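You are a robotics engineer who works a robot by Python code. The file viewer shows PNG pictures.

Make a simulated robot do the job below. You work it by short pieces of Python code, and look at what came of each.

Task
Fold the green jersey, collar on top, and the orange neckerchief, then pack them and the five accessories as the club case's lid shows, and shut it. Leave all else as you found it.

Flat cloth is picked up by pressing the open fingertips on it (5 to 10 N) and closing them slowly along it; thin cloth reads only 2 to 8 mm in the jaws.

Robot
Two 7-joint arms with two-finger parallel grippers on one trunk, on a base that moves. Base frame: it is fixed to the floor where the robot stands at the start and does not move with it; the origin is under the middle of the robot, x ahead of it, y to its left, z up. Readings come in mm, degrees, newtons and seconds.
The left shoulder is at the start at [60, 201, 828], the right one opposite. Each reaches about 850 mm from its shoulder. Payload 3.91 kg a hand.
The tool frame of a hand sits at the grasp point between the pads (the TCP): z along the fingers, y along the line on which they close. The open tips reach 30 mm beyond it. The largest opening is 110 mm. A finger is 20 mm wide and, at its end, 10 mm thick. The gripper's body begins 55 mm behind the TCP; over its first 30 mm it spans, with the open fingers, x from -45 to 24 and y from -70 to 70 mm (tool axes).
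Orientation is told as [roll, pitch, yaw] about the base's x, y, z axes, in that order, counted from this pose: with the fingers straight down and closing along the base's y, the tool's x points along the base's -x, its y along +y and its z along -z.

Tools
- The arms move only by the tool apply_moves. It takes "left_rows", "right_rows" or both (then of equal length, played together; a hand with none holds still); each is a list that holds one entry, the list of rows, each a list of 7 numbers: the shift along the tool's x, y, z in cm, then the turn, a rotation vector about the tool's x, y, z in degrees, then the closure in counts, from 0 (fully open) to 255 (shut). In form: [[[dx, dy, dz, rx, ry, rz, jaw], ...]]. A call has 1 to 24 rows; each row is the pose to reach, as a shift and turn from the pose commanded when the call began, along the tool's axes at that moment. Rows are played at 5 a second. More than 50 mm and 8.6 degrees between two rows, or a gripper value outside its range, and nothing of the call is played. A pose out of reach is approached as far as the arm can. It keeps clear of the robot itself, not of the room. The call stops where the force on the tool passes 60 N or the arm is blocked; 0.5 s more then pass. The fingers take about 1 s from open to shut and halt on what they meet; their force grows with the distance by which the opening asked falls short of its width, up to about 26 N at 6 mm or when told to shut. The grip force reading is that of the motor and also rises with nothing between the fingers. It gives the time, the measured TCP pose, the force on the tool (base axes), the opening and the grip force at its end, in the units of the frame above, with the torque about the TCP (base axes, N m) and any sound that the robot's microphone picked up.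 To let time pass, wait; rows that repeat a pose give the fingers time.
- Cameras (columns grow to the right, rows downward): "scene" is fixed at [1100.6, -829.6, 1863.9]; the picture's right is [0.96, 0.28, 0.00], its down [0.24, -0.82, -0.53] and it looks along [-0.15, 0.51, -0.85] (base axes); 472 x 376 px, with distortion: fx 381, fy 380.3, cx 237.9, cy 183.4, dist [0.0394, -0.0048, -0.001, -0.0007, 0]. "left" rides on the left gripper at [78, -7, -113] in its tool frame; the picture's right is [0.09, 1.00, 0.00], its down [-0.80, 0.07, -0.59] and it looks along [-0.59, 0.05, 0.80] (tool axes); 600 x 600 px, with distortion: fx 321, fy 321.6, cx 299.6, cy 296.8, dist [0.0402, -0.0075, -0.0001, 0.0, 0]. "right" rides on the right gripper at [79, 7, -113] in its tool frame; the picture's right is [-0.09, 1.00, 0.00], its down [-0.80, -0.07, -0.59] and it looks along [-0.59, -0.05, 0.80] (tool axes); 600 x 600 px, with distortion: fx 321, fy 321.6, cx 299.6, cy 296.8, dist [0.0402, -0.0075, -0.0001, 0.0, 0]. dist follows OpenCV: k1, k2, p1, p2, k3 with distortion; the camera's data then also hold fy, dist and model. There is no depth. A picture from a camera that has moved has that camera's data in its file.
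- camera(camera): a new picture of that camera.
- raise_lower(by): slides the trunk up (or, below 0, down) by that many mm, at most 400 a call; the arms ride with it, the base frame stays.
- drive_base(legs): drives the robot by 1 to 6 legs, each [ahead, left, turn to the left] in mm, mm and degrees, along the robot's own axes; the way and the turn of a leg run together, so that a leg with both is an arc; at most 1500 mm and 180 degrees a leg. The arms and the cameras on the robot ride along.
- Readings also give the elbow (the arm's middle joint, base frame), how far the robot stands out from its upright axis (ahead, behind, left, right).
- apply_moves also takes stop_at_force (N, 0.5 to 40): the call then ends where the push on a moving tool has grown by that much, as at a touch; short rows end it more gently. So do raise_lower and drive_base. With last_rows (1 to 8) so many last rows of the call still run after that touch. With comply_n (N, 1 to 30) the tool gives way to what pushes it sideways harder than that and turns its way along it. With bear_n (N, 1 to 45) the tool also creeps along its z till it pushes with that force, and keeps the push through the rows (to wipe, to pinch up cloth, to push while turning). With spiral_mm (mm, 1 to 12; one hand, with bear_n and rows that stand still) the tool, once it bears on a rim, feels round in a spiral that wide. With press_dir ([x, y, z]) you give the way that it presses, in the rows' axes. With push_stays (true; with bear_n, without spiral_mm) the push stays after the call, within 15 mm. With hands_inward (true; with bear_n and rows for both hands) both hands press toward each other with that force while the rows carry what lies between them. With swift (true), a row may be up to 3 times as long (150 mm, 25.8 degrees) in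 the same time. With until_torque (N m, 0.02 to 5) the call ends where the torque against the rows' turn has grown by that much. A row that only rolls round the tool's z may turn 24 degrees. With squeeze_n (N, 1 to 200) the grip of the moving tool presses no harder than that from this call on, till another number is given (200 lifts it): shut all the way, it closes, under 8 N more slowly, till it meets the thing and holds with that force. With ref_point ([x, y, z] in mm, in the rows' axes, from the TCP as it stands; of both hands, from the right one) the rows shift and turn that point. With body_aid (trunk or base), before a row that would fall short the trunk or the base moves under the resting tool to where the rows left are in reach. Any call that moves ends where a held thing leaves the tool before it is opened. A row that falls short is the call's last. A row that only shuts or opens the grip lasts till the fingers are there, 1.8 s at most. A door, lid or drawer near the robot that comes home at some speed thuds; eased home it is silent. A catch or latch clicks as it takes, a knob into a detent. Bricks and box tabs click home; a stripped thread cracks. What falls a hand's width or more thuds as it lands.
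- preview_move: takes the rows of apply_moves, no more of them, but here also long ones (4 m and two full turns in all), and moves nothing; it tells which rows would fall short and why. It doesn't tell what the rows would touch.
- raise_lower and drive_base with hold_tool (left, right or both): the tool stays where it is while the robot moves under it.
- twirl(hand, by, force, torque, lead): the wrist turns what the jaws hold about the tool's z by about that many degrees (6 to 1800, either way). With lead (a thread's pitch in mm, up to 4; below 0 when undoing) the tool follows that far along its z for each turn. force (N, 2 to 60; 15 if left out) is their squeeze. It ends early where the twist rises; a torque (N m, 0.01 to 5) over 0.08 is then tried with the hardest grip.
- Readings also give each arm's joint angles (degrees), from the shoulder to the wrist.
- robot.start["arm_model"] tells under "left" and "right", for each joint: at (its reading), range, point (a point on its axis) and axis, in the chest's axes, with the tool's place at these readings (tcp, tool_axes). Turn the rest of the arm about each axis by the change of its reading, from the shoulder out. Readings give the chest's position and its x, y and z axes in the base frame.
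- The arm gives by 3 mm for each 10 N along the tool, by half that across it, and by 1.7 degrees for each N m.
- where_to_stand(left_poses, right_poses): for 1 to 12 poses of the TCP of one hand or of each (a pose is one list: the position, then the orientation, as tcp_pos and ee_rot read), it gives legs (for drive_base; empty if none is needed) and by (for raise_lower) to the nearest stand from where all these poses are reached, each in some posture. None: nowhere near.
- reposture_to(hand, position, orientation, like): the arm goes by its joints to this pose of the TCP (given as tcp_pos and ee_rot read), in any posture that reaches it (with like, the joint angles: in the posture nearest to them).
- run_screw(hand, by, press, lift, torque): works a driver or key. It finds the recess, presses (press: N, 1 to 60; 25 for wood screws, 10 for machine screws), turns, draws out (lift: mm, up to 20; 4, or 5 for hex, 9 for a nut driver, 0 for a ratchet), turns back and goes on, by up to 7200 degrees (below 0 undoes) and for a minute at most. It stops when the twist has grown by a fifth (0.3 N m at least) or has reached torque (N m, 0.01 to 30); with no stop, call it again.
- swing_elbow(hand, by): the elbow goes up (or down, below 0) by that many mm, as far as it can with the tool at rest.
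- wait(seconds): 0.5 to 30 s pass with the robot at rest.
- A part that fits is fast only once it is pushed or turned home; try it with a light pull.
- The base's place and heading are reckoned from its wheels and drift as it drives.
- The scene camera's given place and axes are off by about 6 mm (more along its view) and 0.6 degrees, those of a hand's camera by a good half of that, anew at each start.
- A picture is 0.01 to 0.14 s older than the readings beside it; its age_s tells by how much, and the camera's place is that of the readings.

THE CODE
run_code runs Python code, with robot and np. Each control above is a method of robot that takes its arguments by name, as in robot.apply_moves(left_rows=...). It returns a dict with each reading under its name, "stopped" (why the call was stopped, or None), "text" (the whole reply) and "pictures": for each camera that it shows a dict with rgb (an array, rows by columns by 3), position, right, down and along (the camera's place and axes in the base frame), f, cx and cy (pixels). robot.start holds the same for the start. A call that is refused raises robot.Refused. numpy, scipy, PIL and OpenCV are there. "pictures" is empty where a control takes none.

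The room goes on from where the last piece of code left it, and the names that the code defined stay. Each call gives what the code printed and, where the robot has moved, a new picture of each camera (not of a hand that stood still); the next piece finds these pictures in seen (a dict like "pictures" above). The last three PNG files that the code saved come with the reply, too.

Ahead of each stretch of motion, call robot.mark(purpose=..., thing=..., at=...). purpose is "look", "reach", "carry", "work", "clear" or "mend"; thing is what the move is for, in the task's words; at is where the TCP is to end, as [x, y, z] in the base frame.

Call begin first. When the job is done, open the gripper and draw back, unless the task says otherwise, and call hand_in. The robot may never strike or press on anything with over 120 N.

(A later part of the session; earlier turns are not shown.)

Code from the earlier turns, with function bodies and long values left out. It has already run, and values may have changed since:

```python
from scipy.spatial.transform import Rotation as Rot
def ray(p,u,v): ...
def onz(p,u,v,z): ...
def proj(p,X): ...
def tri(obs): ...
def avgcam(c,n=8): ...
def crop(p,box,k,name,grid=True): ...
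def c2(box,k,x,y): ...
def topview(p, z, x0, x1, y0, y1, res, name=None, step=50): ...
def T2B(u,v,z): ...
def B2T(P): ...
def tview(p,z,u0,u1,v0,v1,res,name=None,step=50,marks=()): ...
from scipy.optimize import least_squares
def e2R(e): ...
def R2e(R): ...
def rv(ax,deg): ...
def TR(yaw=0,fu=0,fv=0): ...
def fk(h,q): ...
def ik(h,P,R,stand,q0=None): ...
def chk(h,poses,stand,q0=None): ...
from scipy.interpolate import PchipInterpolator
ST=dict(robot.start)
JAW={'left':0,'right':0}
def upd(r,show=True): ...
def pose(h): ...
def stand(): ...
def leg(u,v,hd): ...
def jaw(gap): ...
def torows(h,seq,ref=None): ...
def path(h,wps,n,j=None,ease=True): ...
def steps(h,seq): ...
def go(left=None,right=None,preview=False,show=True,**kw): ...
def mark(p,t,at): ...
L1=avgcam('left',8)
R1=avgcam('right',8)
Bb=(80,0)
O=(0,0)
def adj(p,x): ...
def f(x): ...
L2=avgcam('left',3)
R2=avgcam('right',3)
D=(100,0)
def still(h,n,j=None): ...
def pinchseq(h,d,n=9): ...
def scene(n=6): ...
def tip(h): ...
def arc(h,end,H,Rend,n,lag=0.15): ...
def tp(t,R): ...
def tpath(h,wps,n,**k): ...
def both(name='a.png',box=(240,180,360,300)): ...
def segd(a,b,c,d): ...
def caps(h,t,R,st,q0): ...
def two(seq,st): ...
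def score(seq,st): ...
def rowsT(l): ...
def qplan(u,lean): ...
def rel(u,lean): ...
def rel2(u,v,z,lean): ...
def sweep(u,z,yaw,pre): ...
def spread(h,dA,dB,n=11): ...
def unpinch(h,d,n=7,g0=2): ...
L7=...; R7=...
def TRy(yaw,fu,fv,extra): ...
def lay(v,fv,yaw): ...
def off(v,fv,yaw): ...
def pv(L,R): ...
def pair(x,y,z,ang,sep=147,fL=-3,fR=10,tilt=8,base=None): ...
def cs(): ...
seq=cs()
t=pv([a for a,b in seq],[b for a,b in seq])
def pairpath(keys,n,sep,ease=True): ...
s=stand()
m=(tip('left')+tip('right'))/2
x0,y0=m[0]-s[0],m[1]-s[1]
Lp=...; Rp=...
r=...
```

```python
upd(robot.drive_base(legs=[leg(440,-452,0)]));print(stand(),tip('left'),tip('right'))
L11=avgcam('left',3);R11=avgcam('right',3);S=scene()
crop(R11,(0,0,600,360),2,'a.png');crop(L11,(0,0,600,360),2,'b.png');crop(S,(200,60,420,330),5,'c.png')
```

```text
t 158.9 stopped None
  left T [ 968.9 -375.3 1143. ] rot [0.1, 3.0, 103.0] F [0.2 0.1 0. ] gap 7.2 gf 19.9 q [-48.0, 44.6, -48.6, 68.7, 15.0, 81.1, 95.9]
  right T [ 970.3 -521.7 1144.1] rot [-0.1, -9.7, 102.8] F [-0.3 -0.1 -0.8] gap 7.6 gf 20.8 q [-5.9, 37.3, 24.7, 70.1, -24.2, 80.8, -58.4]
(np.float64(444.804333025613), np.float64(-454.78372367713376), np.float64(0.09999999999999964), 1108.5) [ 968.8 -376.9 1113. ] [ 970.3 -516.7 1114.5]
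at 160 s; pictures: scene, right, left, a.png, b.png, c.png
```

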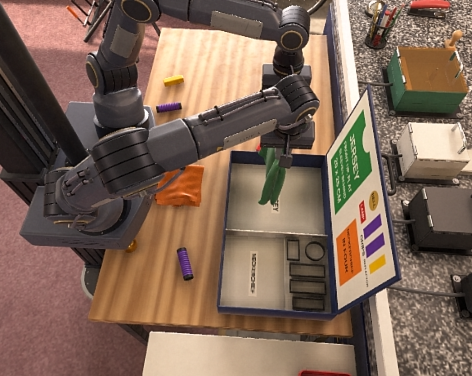

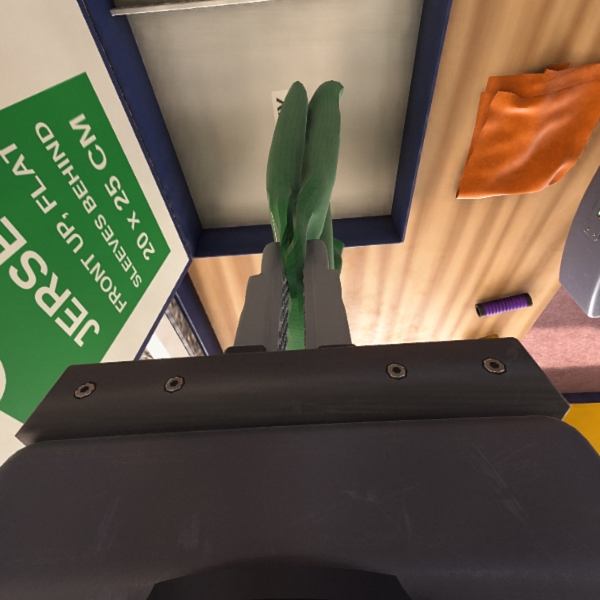

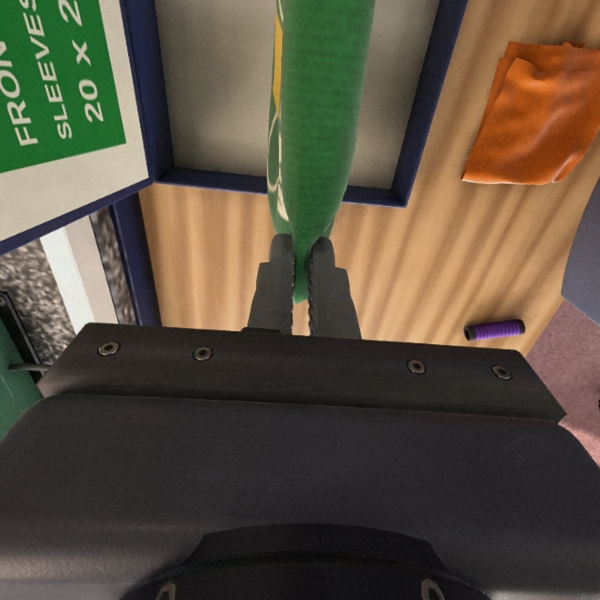

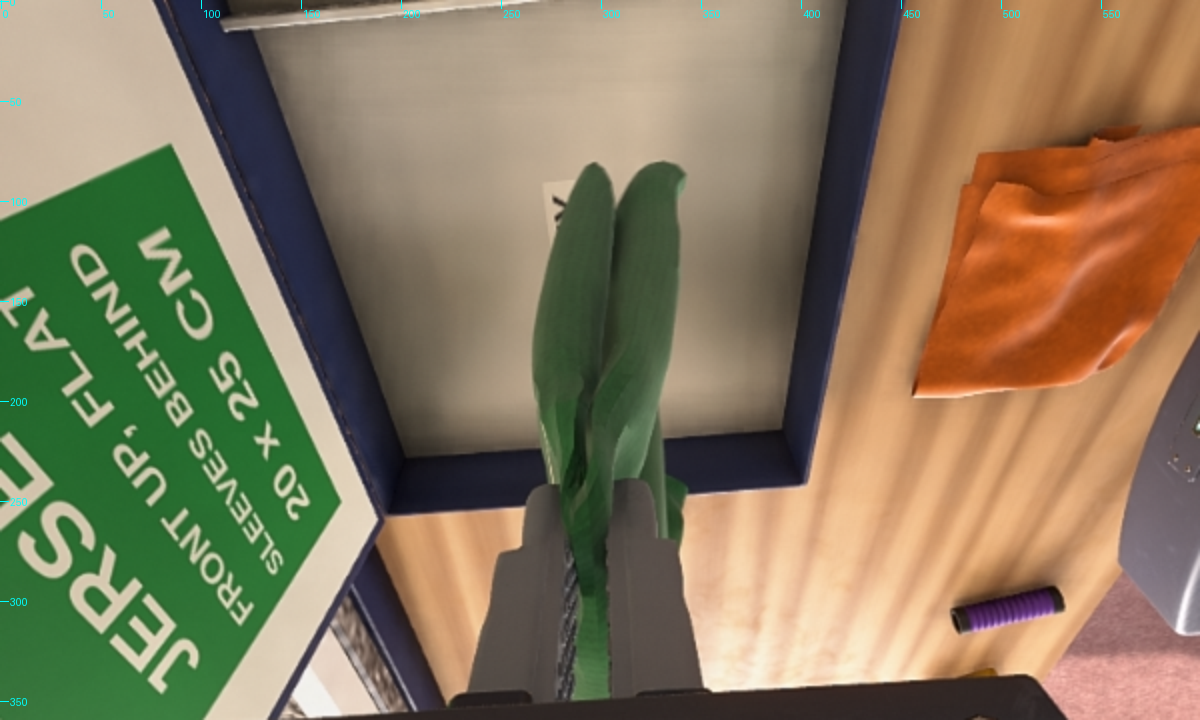

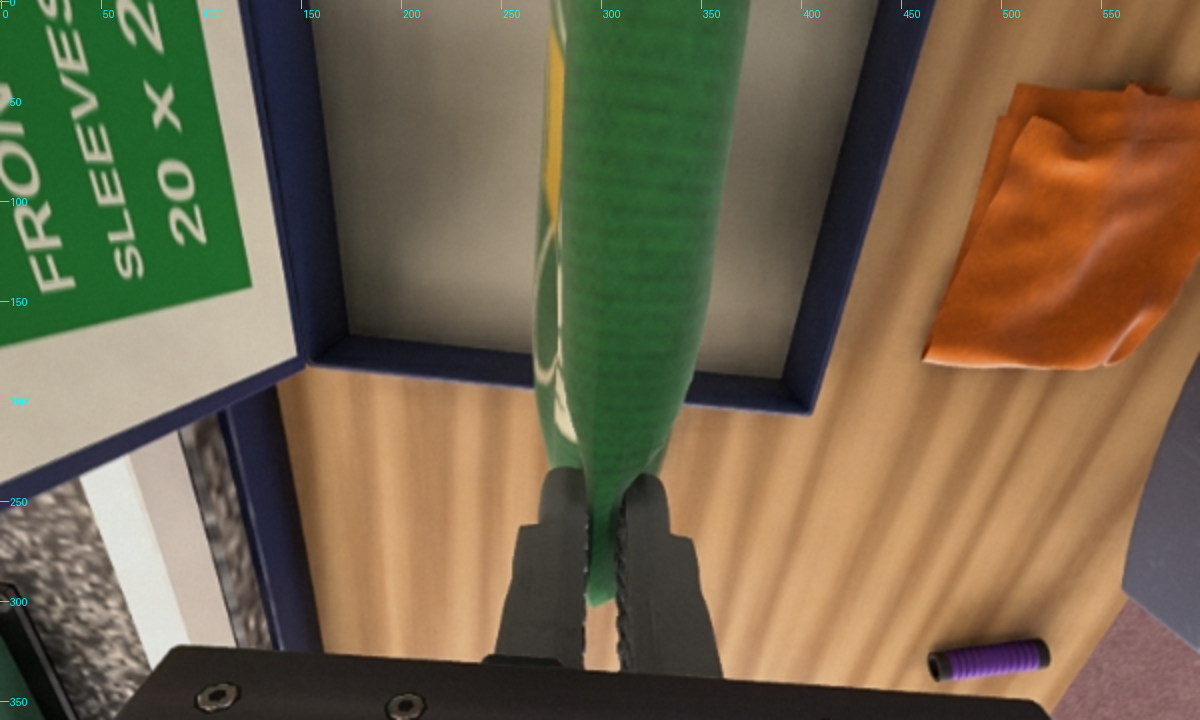

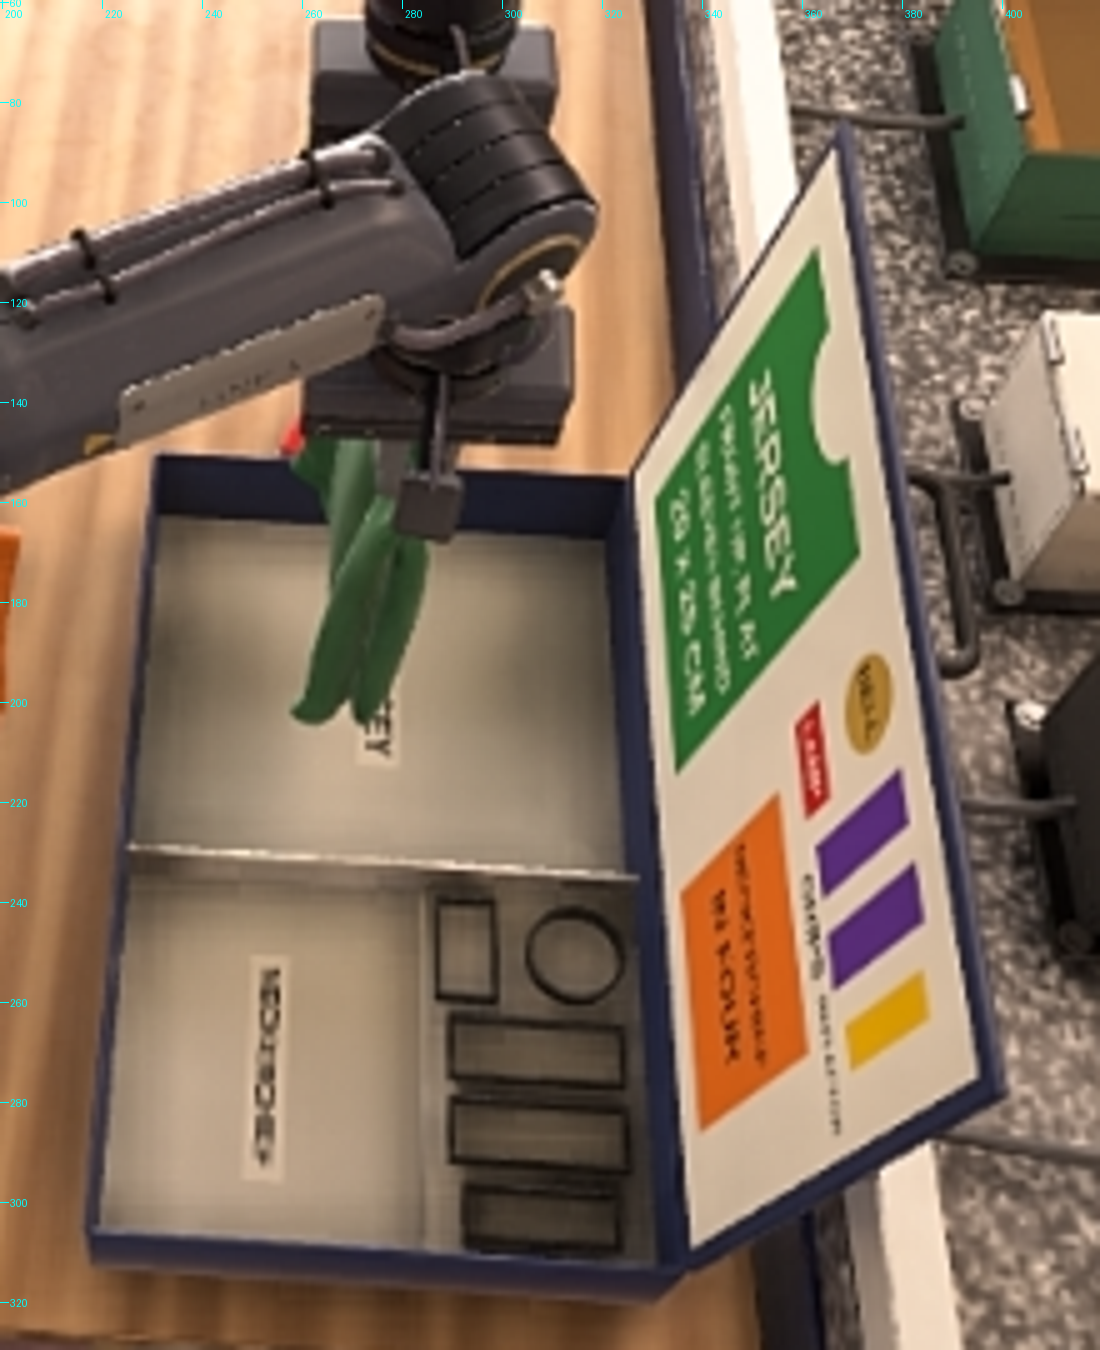

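```python
C2=(200,60)
P3={
'topFL':[(R11,*c2(O,2,808,484)),(L11,*c2(O,2,813,414)),(S,*c2(C2,5,156,455))],
'floorFL':[(R11,*c2(O,2,783,430)),(L11,*c2(O,2,781,379)),(S,*c2(C2,5,161,515))],
'floorBL':[(R11,*c2(O,2,405,458)),(L11,*c2(O,2,349,334)),(S,*c2(C2,5,605,541))],
'topBL':[(R11,*c2(O,2,386,515)),(L11,*c2(O,2,309,365)),(S,*c2(C2,5,630,477))],
'lidpic':[(R11,*c2(O,2,341,502)),(L11,*c2(O,2,253,287)),(S,*c2(C2,5,655,495))],
'nk':[(R11,*c2(O,2,913,396)),(L11,*c2(O,2,922,360))],
}
for k,o in P3.items():
    X,e=tri(o[:2]);print(k,B2T(X),e,B2T(onz(*o[2],X[2])) if len(o)>2 else '')
for k,o in {'divtop':[(R11,*c2(O,2,224,29)),(S,*c2(C2,5,638,879))],'lidpic2':[(R11,*c2(O,2,172,144)),(S,*c2(C2,5,677,773))],'hemtip':[(R11,*c2(O,2,665,161)),(S,*c2(C2,5,312,724))],'shtip':[(R11,*c2(O,2,596,162)),(S,*c2(C2,5,368,723))]}.items():
    X,e=tri(o);print(k,B2T(X),e)
print('div floor',B2T(onz(R11,*c2(O,2,255,34),804)))
```

```text
topFL [ 838.2 -339.   882.2] [0.2, 0.2] [ 839.2 -343.9  882.2]
floorFL [ 842.2 -341.4  817.2] [0.1, 0.1] [ 841.6 -345.3  817.2]
floorBL [1130.9 -342.3  815.8] [3.1, 3.1] [1133.6 -348.6  815.8]
topBL [1133.1 -338.8  880.8] [2.9, 2.9] [1137.4 -343.3  880.8]
lidpic [1136.3 -384.6  923.6] [3.2, 3.2] [1141.1 -386.9  923.6]
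nk [ 753.4 -361.5  818.8] [0.3, 0.3] 
divtop [1138.7 -592.5  827.5] [2.0, 2.0]
lidpic2 [1144.6 -564.7  910.4] [1.1, 1.1]
hemtip [ 939.2 -541.2  902.9] [2.5, 2.5]
shtip [ 969.9 -545.7  914.7] [2.5, 2.5]
div floor [1136.2 -587.1  804. ]
at 160 s; pictures: none, as the robot has not moved
```

```python
def hadj(p,x):
    "mount error in the camera's own axes"
    q=dict(p);M=np.stack([p['right'],p['down'],p['along']],1)
    q['position']=p['position']+M@x[:3];M2=M@Rot.from_rotvec(np.radians(x[3:6])).as_matrix()
    q['right'],q['down'],q['along']=M2.T
    return q
def nomcam(h):
    sg=-1 if h=='left' else 1;P,R=np.array(robot.start[h+'_tcp_pos']),e2R(robot.start[h+'_ee_rot']);p=dict(robot.start['pictures'][h])
    p['position']=R.T@(p['position']-P)
    for k in('right','down','along'):p[k]=R.T@p[k]
    return p
NC={h:nomcam(h) for h in('left','right')}
# (picture, hand, u, v); one stand per group
G={
'hemN':[(L1,'left',*c2(Bb,4,161,93)),(R1,'right',*c2(O,2,693,218)),(R2,'right',*c2(D,3,651,577))],
'pitN':[(L1,'left',*c2(Bb,4,972,204)),(R1,'right',*c2(O,2,1086,177))],
'slv':[(L1,'left',*c2(Bb,4,943,68)),(R1,'right',*c2(O,2,1086,117)),(L2,'left',*c2(D,3,746,1005))],
'nkFL':[(L1,'left',*c2(Bb,4,97,529)),(R1,'right',*c2(O,2,623,407)),(R2,'right',9,85)],
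'floorFL':[(R11,'right',*c2(O,2,783,430)),(L11,'left',*c2(O,2,781,379))],
'floorBL':[(R11,'right',*c2(O,2,405,458)),(L11,'left',*c2(O,2,349,334))],
'topFL':[(R11,'right',*c2(O,2,808,484)),(L11,'left',*c2(O,2,813,414))],
'topBL':[(R11,'right',*c2(O,2,386,515)),(L11,'left',*c2(O,2,309,365))],
'lidpic':[(R11,'right',*c2(O,2,341,502)),(L11,'left',*c2(O,2,253,287))],
'nk':[(R11,'right',*c2(O,2,913,396)),(L11,'left',*c2(O,2,922,360))],
'nkNR':[(L7,'left',*proj(L7,T2B(515,-485,802))[0]),(R7,'right',*proj(R7,T2B(513,-485.5,802))[0])],
'nkFR':[(L7,'left',*proj(L7,T2B(788,-502,802))[0]),(R7,'right',*proj(R7,T2B(797.5,-506,802))[0])],
}
ZP={'hemN':(802,1.5),'pitN':(802.5,1.5),'slv':(802,1.5),'nkFL':(800.5,.7),'nkNR':(800.5,.7),'nkFR':(800.5,.7),'floorFL':(804,3),'floorBL':(804,3)}
TIPS=[('left',-23,c2(D,3,463,695)),('left',23,c2(D,3,751,719)),('right',-23.55,c2(D,3,436,736)),('right',23.55,c2(D,3,733,712))]
names=list(G);X0=np.array([tri([(p,u,v) for p,h,u,v in G[k]])[0] for k in names])
def fba(x):
    E={'left':x[:6],'right':x[6:12]};Xs=x[13:].reshape(-1,3);r=[]
    for k,X in zip(names,Xs):
        for p,h,u,v in G[k]: r+=list((proj(hadj(p,E[h]),X)[0]-(u,v))/1.0)
        if k in ZP:r.append((X[2]-ZP[k][0])/ZP[k][1])
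    for h,y,uv in TIPS: r+=list((proj(hadj(NC[h],E[h]),[10+x[12],y,30])[0]-uv)/0.8)
    for e in E.values(): r+=list(e[:3]/2.2)+list(e[3:]/0.25)
    r.append(x[12]/0.8)
    return np.array(r)
res=least_squares(fba,np.r_[np.zeros(13),X0.ravel()]);EC={'left':res.x[:6],'right':res.x[6:12]}
np.set_printoptions(precision=2);print(EC,res.x[12],np.abs(res.fun).max(),np.sqrt(np.mean(res.fun**2)));np.set_printoptions(precision=1)
for k,X in zip(names,res.x[13:].reshape(-1,3)):print(k,B2T(X))
def hc(h,n=3): return hadj(avgcam(h,n),EC[h])
Rc11=hadj(R11,EC['right'])
print('div floor',B2T(onz(Rc11,*c2(O,2,255,34),804)))
```

```text
{'left': array([-0.99,  0.06, -0.88, -0.04,  0.15,  0.01]), 'right': array([ 1.33, -3.51,  4.13,  0.08,  0.21,  0.08])} -0.19484740548193238 1.876815573778453 0.46167708624223747
hemN [ 652.6 -186.8  801.4]
pitN [654.  106.4 802.3]
slv [617.1  92.  802.2]
nkFL [ 796.9 -248.9  800.4]
floorFL [ 837.5 -337.8  805. ]
floorBL [1132.  -338.9  804.4]
topFL [ 834.2 -336.5  873.6]
topBL [1134.1 -335.8  871.7]
lidpic [1137.  -382.7  916. ]
nk [ 748.9 -360.1  811.4]
nkNR [ 513.7 -486.6  800.7]
nkFR [ 791.3 -506.5  800.4]
div floor [1130.9 -587.1  804. ]
at 160 s; pictures: none, as the robot has not moved
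```

```python
o,d=ray(S,*c2(C2,5,838,125));o=B2T(o);d=B2T(d);print('lid top corner',o+d*(-340-o[1])/d[1])
s=stand();m=(tip('left')+tip('right'))/2
rel=lambda u,v:(u-s[0],v-s[1])
Lp,Rp=pairpath([(*rel(m[0],m[1]),1115,90,0,-3,10),(*rel(1020,-455),1090,90,-22,-3,10),(*rel(1055,-458),1040,90,-40,-3,10)],10,142)
r=go(Lp,Rp,preview=True)
if 'every row is in reach' in r['text']:
    r=go(Lp,Rp);print(tip('left'),tip('right'))
    R12=hc('right');S=scene()
    crop(R12,(0,0,600,360),2,'a.png');crop(S,(220,100,380,260),7,'c.png')
```

```text
lid top corner [1180.6 -340.  1177.3]
steps [(np.float64(14.7), np.float64(5.8)), (np.float64(14.7), np.float64(5.8))]
every row is in reach
t 163.3 stopped None
  left T [1035.3 -386.  1064.1] rot [-39.9, 2.5, 102.0] F [-0.7  0.2 -0.7] gap 7.2 gf 19.5 q [-54.6, 46.6, -49.3, 95.9, 16.0, 16.2, 95.0]
  right T [1036.2 -535.2 1062.1] rot [-40.2, -9.1, 106.2] F [-0.5  0.2 -0.4] gap 7.2 gf 20.6 q [-13.9, 33.5, 3.1, 98.4, -60.9, 20.7, -28.3]
  > left joints allow a turn about the tool's z of: [330.0, -120.0]
  > right joints allow a turn about the tool's z of: [310.0, -150.0]
[1054.6 -387.3 1041.1] [1055.3 -530.4 1039.5]
at 164 s; pictures: scene, right, left, a.png, c.png
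```

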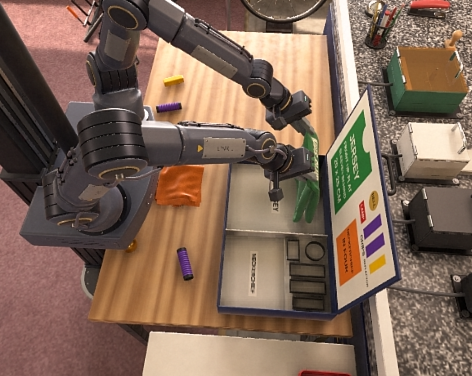

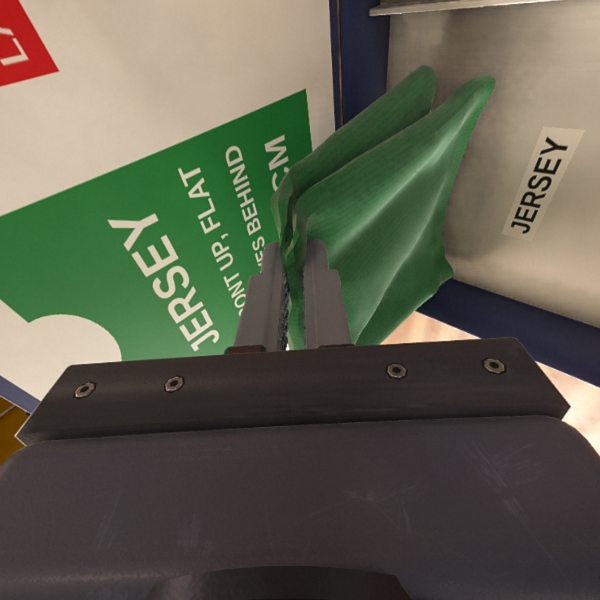

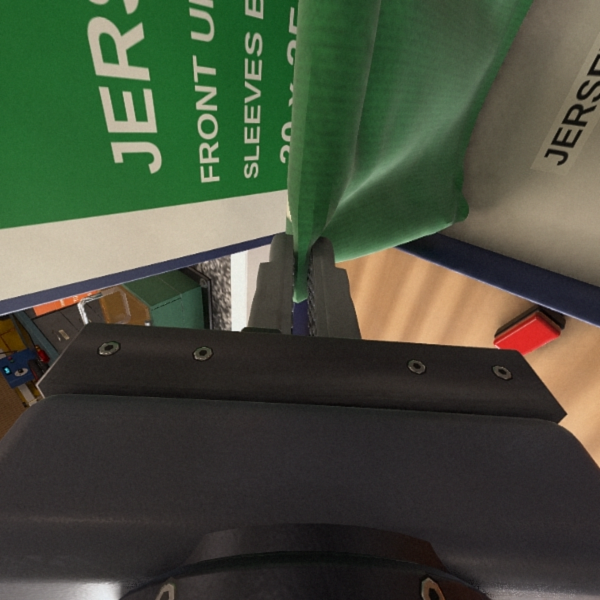

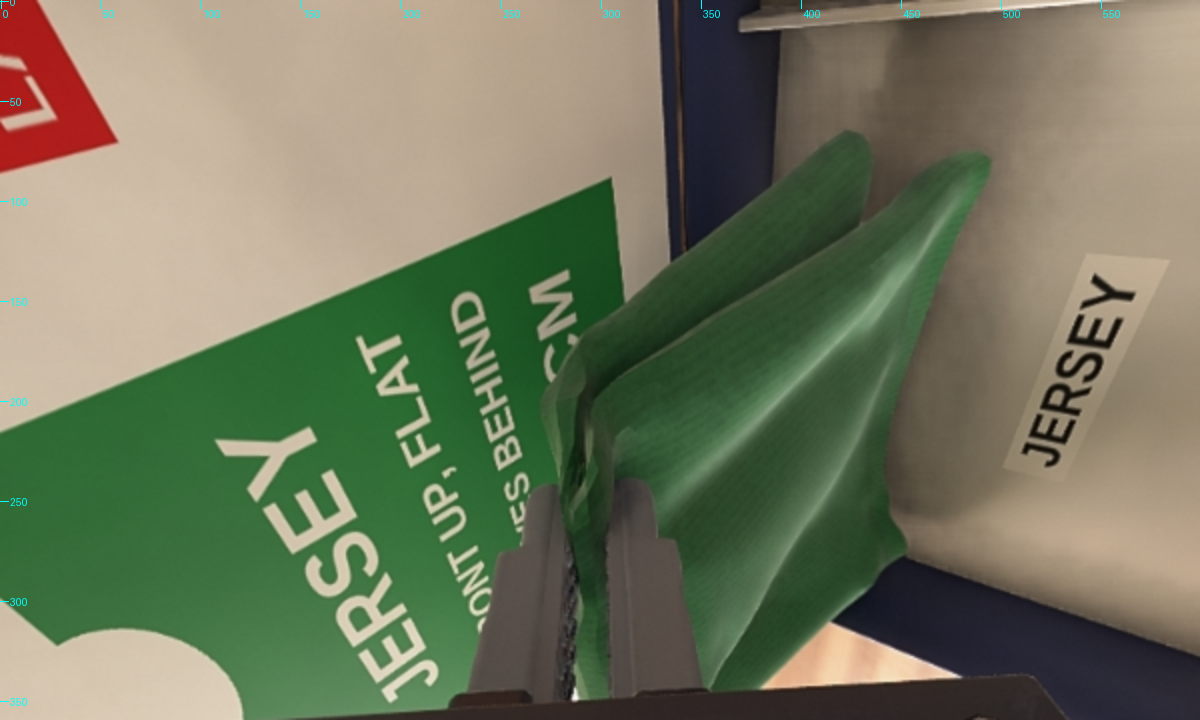

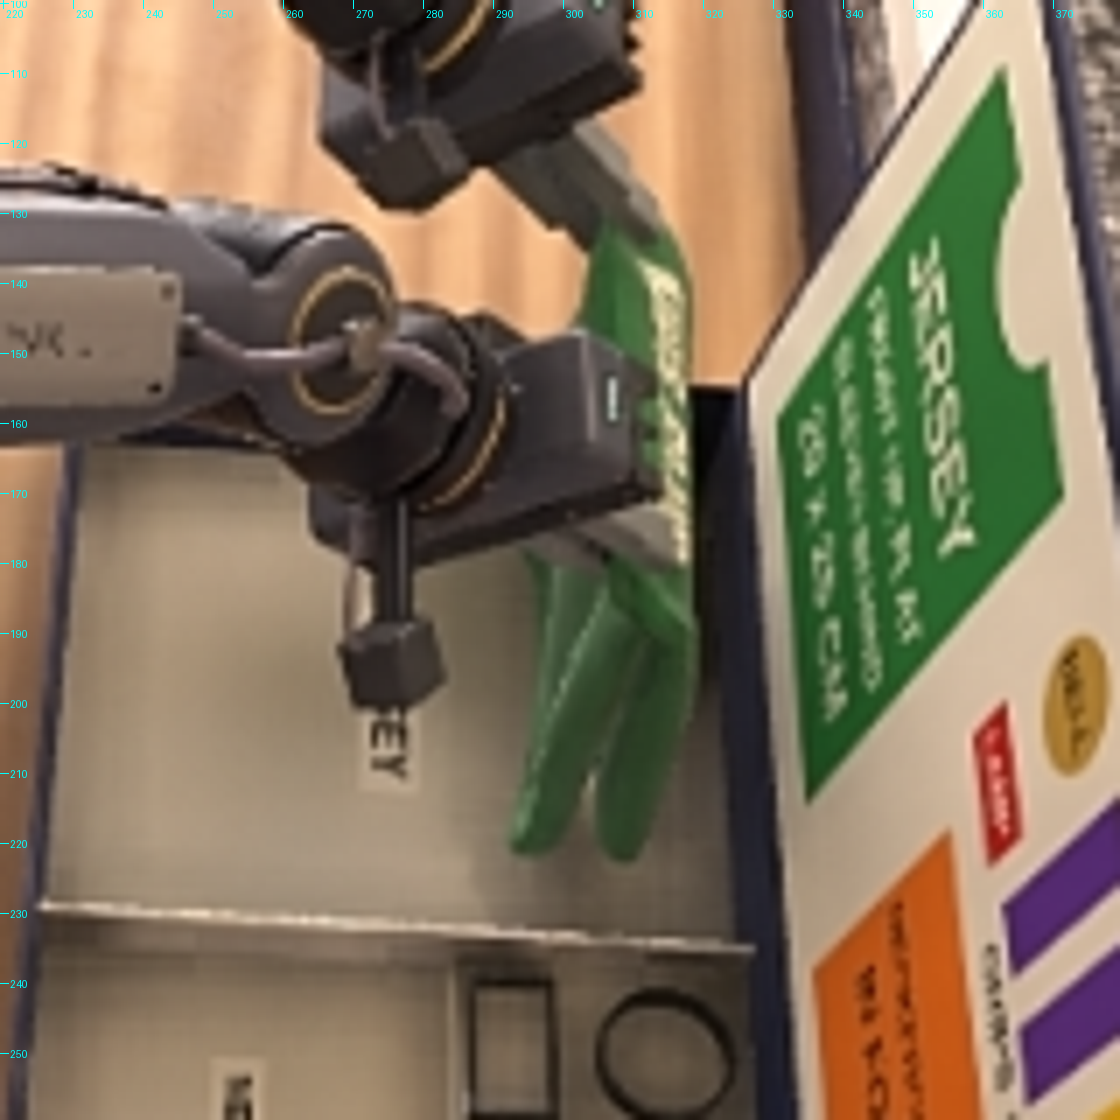

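```python
C3=(220,100)
for k,o in {'hemtip':[(R12,*c2(O,2,978,153)),(S,*c2(C3,7,530,857))],'shtip':[(R12,*c2(O,2,852,130)),(S,*c2(C3,7,622,862))]}.items():
    X,e=tri(o);print(k,B2T(X),e)
L12=hc('left')
X,e=tri([(R12,*c2(O,2,908,548)),(L12,468,213)]);print('hem left corner',B2T(X),e)
print('floor far corner',B2T(onz(R12,*c2(O,2,781,35),804.5)))
```

```text
hemtip [1048.1 -545.3  805.5] [0.1, 0.1]
shtip [1081.9 -563.3  844.8] [1.3, 1.3]
hem left corner [1025.2 -375.3  839.5] [1.2, 1.2]
floor far corner [1134.9 -584.7  804.5]
at 164 s; pictures: none, as the robot has not moved
```

```python
def pairrows(keys,sep,fl=-3,fr=10):
    Ls=[];Rs=[];s=stand()
    for u,v,z,t in keys:
        (tl,Rl),(tr,Rr)=pair(u-s[0],v-s[1],z,90,sep,fl,fr,t)
        Ls.append((T2B(*tp(tl,Rl)),Rl,JAW['left']));Rs.append((T2B(*tp(tr,Rr)),Rr,JAW['right']))
    return Ls,Rs
Lp,Rp=pairrows([(1075,-458,1042,-40),(1098,-458,1041,-40),(1098,-458,1038,-40),(1045,-458,1003,-40),(980,-458,928,-38),(930,-458,870,-33),(903,-458,842,-28),(892,-458,830,-25),(890,-458,827,-24)],142)
r=go(Lp,Rp,preview=True)
if 'every row is in reach' in r['text']:
    mark('carry','green jersey',B2T(Lp[-1][0]))
    r=go(Lp,Rp,swift=True);print(tip('left'),tip('right'))
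    R13=hc('right');L13=hc('left');S=scene()
    crop(R13,(0,60,400,360),3,'a.png');crop(S,(200,100,360,260),7,'c.png')
```

```text
steps [(np.float64(98.2), np.float64(5.0)), (np.float64(98.2), np.float64(5.0))]
every row is in reach
t 167.3 stopped None
  left T [ 878.4 -384.7  854.4] rot [-24.1, 3.2, 101.7] F [0.2 0.3 1. ] gap 7.2 gf 18.9 q [-39.9, 57.0, -25.8, 120.3, 19.2, -10.3, 93.9]
  right T [ 878.3 -532.3  854.2] rot [-24.6, -10.0, 104.6] F [-0.4 -0.1 -0.3] gap 7.2 gf 20.7 q [-4.5, 51.0, 7.3, 122.9, -133.7, 24.3, 46.7]
  > left joints allow a turn about the tool's z of: [260.0, -190.0]
  > right joints allow a turn about the tool's z of: [200.0, -260.0]
[ 890.7 -386.4  827.1] [ 890.6 -527.2  827.3]
at 170 s; pictures: scene, right, left, a.png, c.png
```

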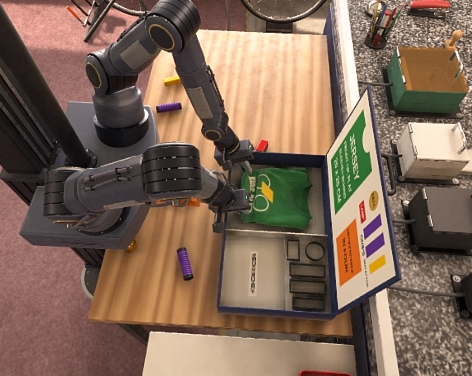

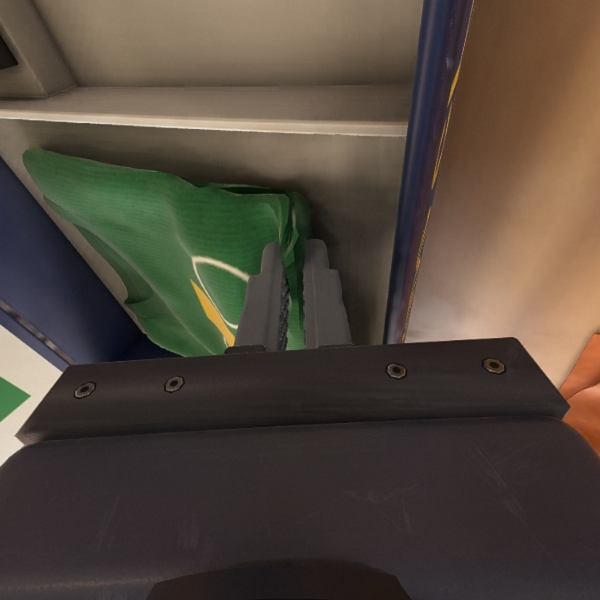

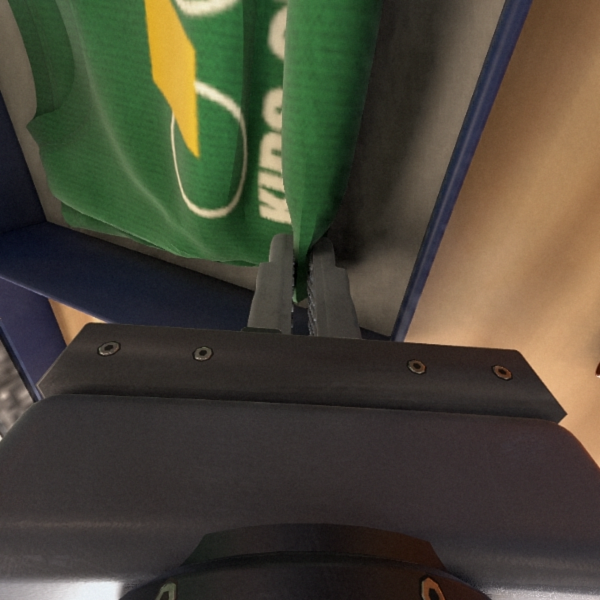

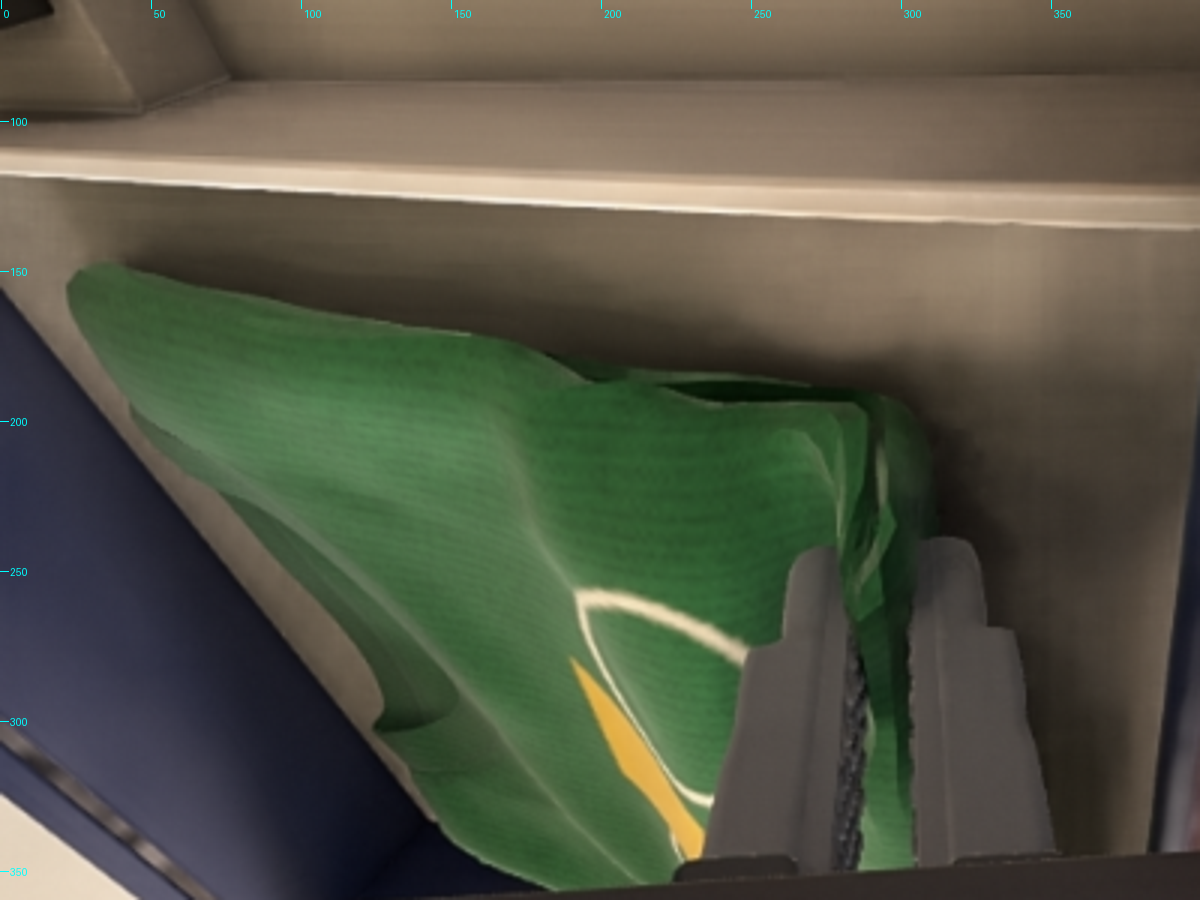

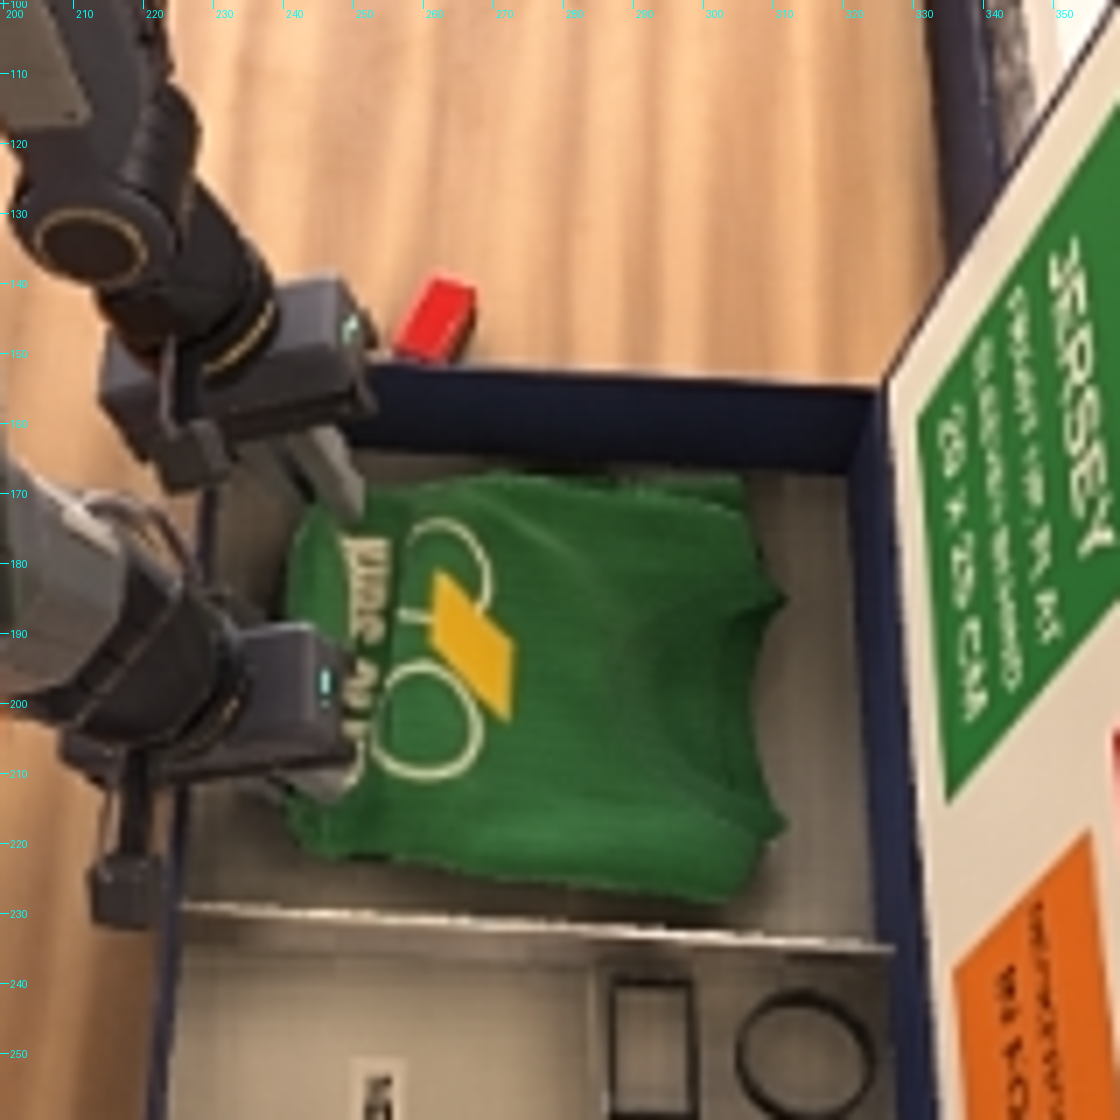

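```python
def offj(v,fv): return [((890,v,829),TR(90,16,fv),jaw(22),2),((885,v,836),TR(90,10,fv),jaw(26),4),((880,v,865),TR(90,8,fv),jaw(26),6),((885,v,935),TR(90,4,fv),jaw(30),9)]
Lp=tpath('left',offj(-386.5,-3),9,ease=False);Rp=tpath('right',offj(-527,10),9,ease=False)
r=go(Lp,Rp,preview=True)
if 'every row is in reach' in r['text']:
    mark('clear','green jersey',B2T(Lp[-1][0]))
    r=go(Lp,Rp);print(tip('left'),tip('right'))
    R14=hc('right');L14=hc('left');S=scene()
    crop(R14,(0,0,450,360),3,'a.png');crop(S,(200,100,360,260),7,'c.png');tview(R14,825,800,1200,-700,-300,0.4,'b.png')
```

```text
steps [(np.float64(27.3), np.float64(4.0)), (np.float64(27.3), np.float64(4.2))]
every row is in reach
t 175.8 stopped None
  left T [ 883.  -385.6  963.7] rot [-3.9, 2.9, 102.6] F [0.2 0.1 0.1] gap 30.0 gf 0.0 q [-48.6, 44.6, -37.7, 105.9, 12.8, 38.8, 98.3]
  right T [ 882.5 -531.8  964.6] rot [-4.1, -9.7, 102.8] F [-0.7  0.1 -0.2] gap 29.6 gf 0.1 q [-57.5, 52.4, -59.1, 108.7, -132.9, -46.1, 66.2]
  > left joints allow a turn about the tool's z of: [330.0, -60.0]
  > right joints allow a turn about the tool's z of: [100.0, -260.0]
[ 885.1 -387.1  933.8] [ 884.7 -526.8  935.1]
at 176 s; pictures: scene, right, left, a.png, c.png, b.png
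```

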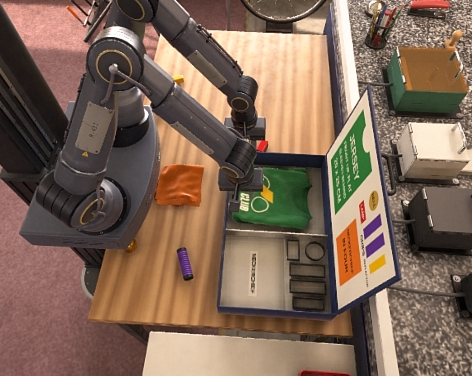

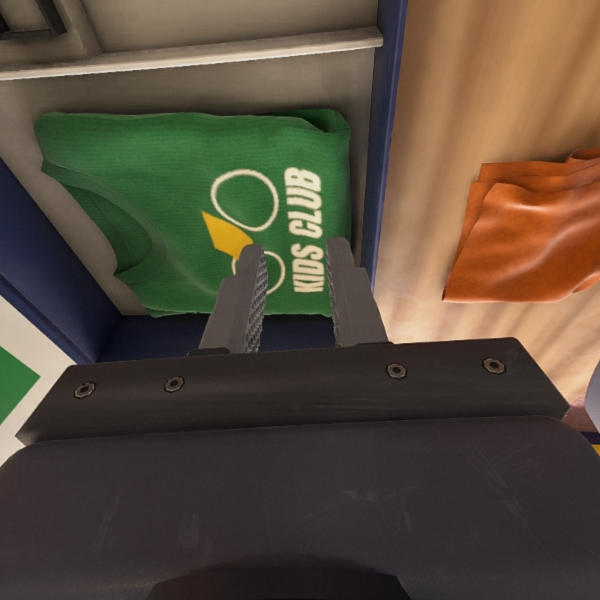

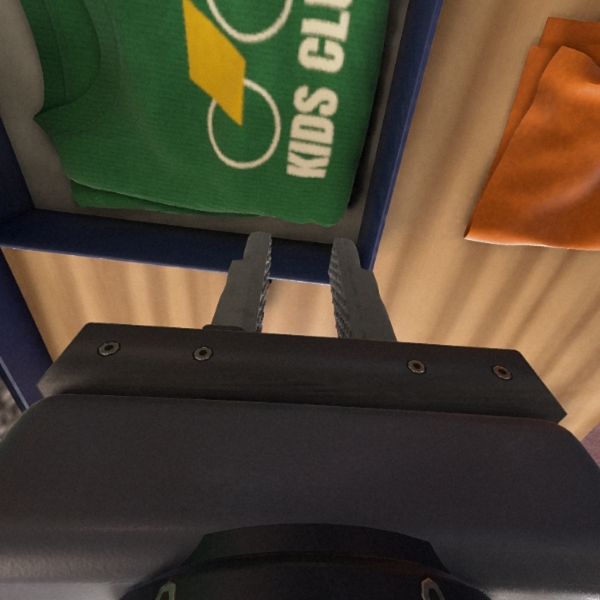

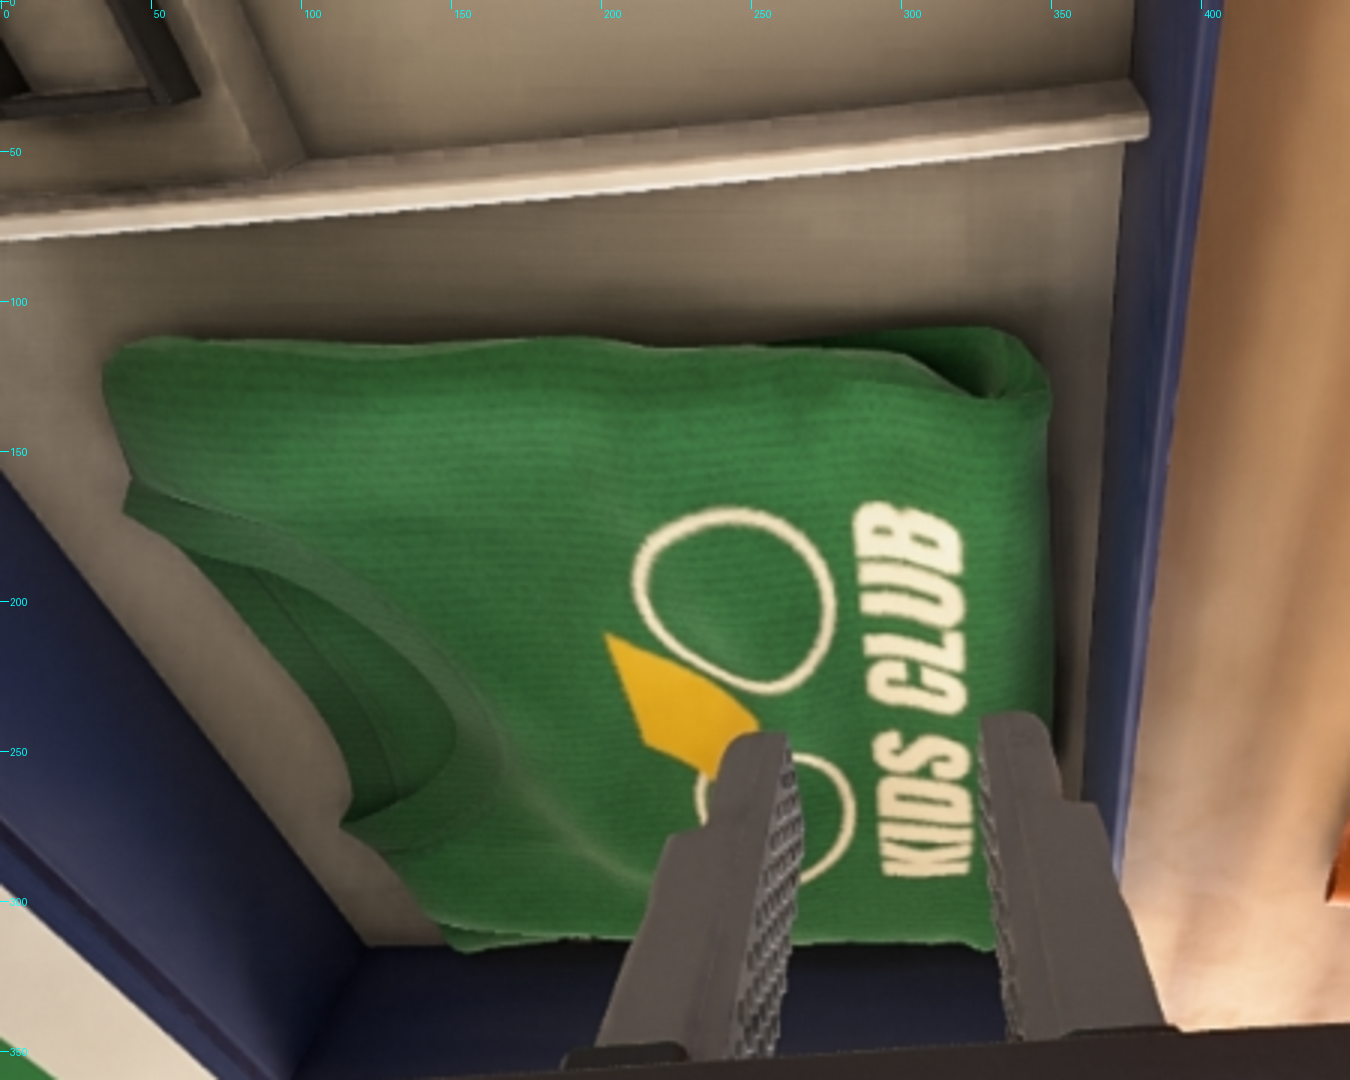

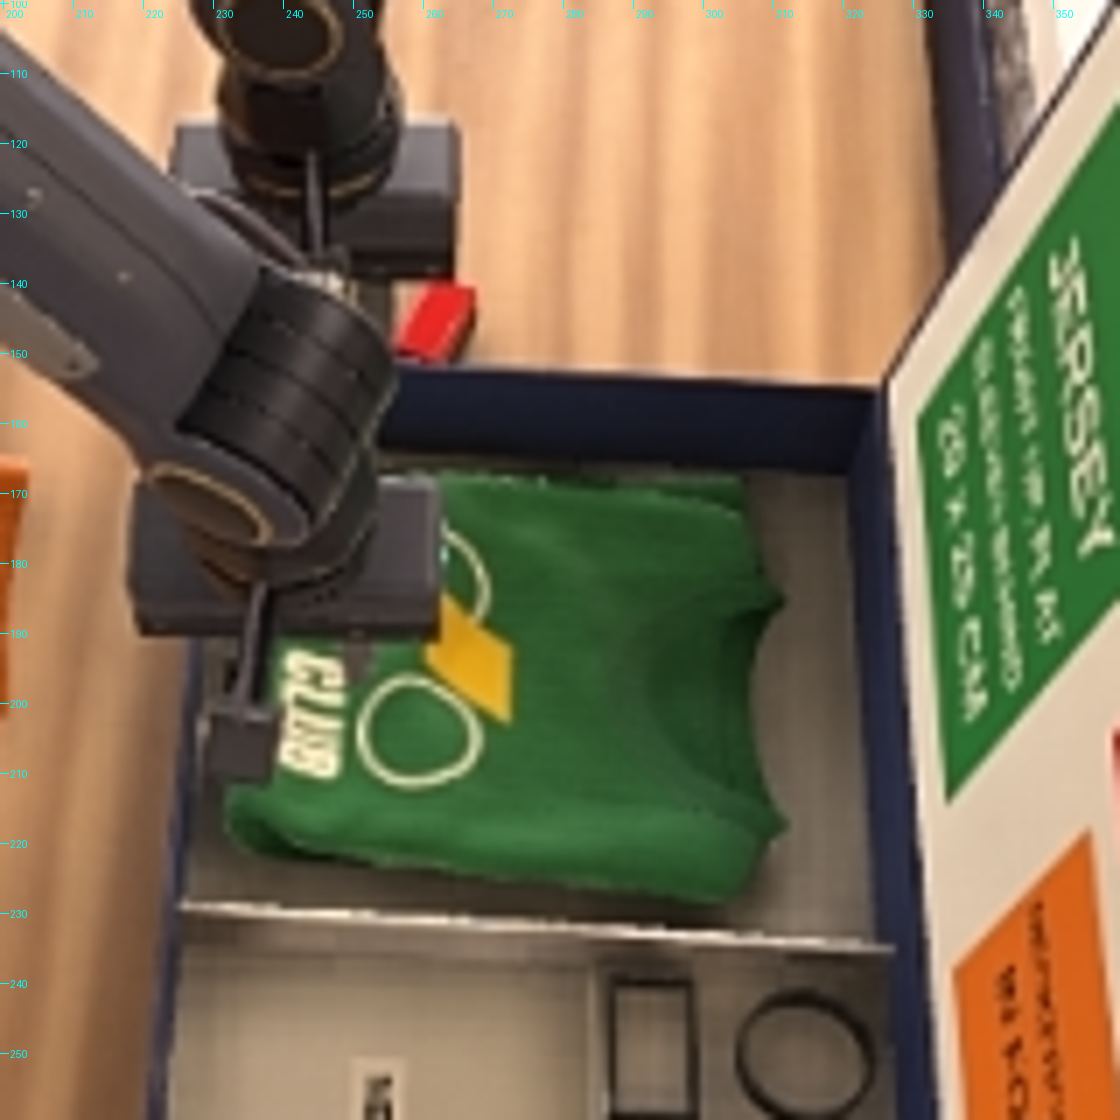

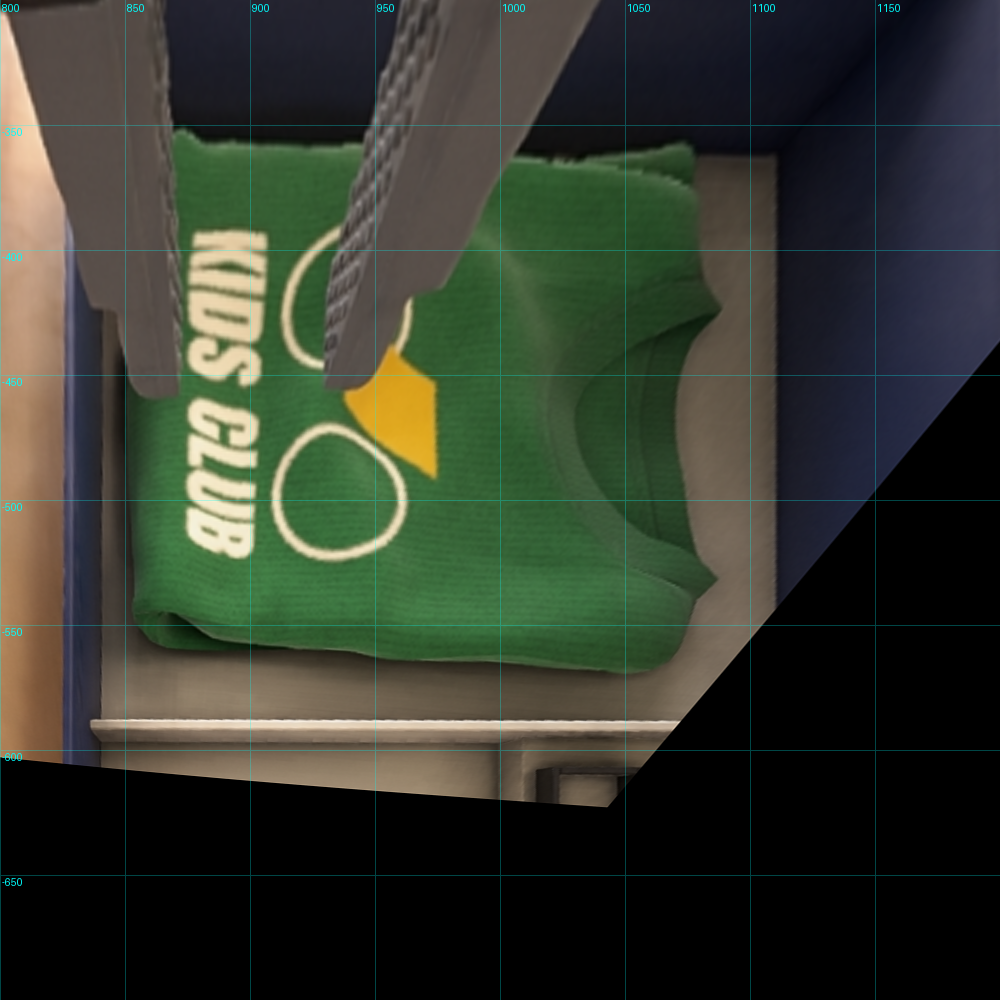

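```python
crop(L14,(0,0,450,360),3,'a.png')
print(B2T(ST['right_elbow']),B2T(ST['left_elbow']))
for k,o in {'yellow tip':[(R14,*c2(O,3,606,632)),(S,*c2((200,100),7,509,722))],'yellow2':[(R14,*c2(O,3,645,744)),(S,*c2((200,100),7,513,645)),(L14,189,78)],'K':[(R14,*c2(O,3,970,876)),(L14,323,179)],'colL':[(R14,*c2(O,3,339,826)),(L14,34,119)],'colR':[(R14,*c2(O,3,123,511)),(S,*c2((200,100),7,788,828))],'ring':[(R14,*c2(O,3,735,515)),(S,*c2((200,100),7,420,782))]}.items():
    X,e=tri(o);print(k,B2T(X),e)
```

```text
[ 644.8 -512.  1380. ] [ 656.7 -335.3 1396. ]
yellow tip [ 976.7 -488.6  818.4] [0.7, 0.7]
yellow2 [ 976.  -451.3  821. ] [1.1, 1.9, 1.8]
K [ 876.4 -401.   834.2] [0.1, 0.1]
colL [1098.5 -413.7  812.8] [1.1, 1.1]
colR [1099.5 -528.1  810.1] [2.2, 2.2]
ring [ 939.2 -507.8  792.5] [0.4, 0.4]
at 176 s; pictures: a.png
```

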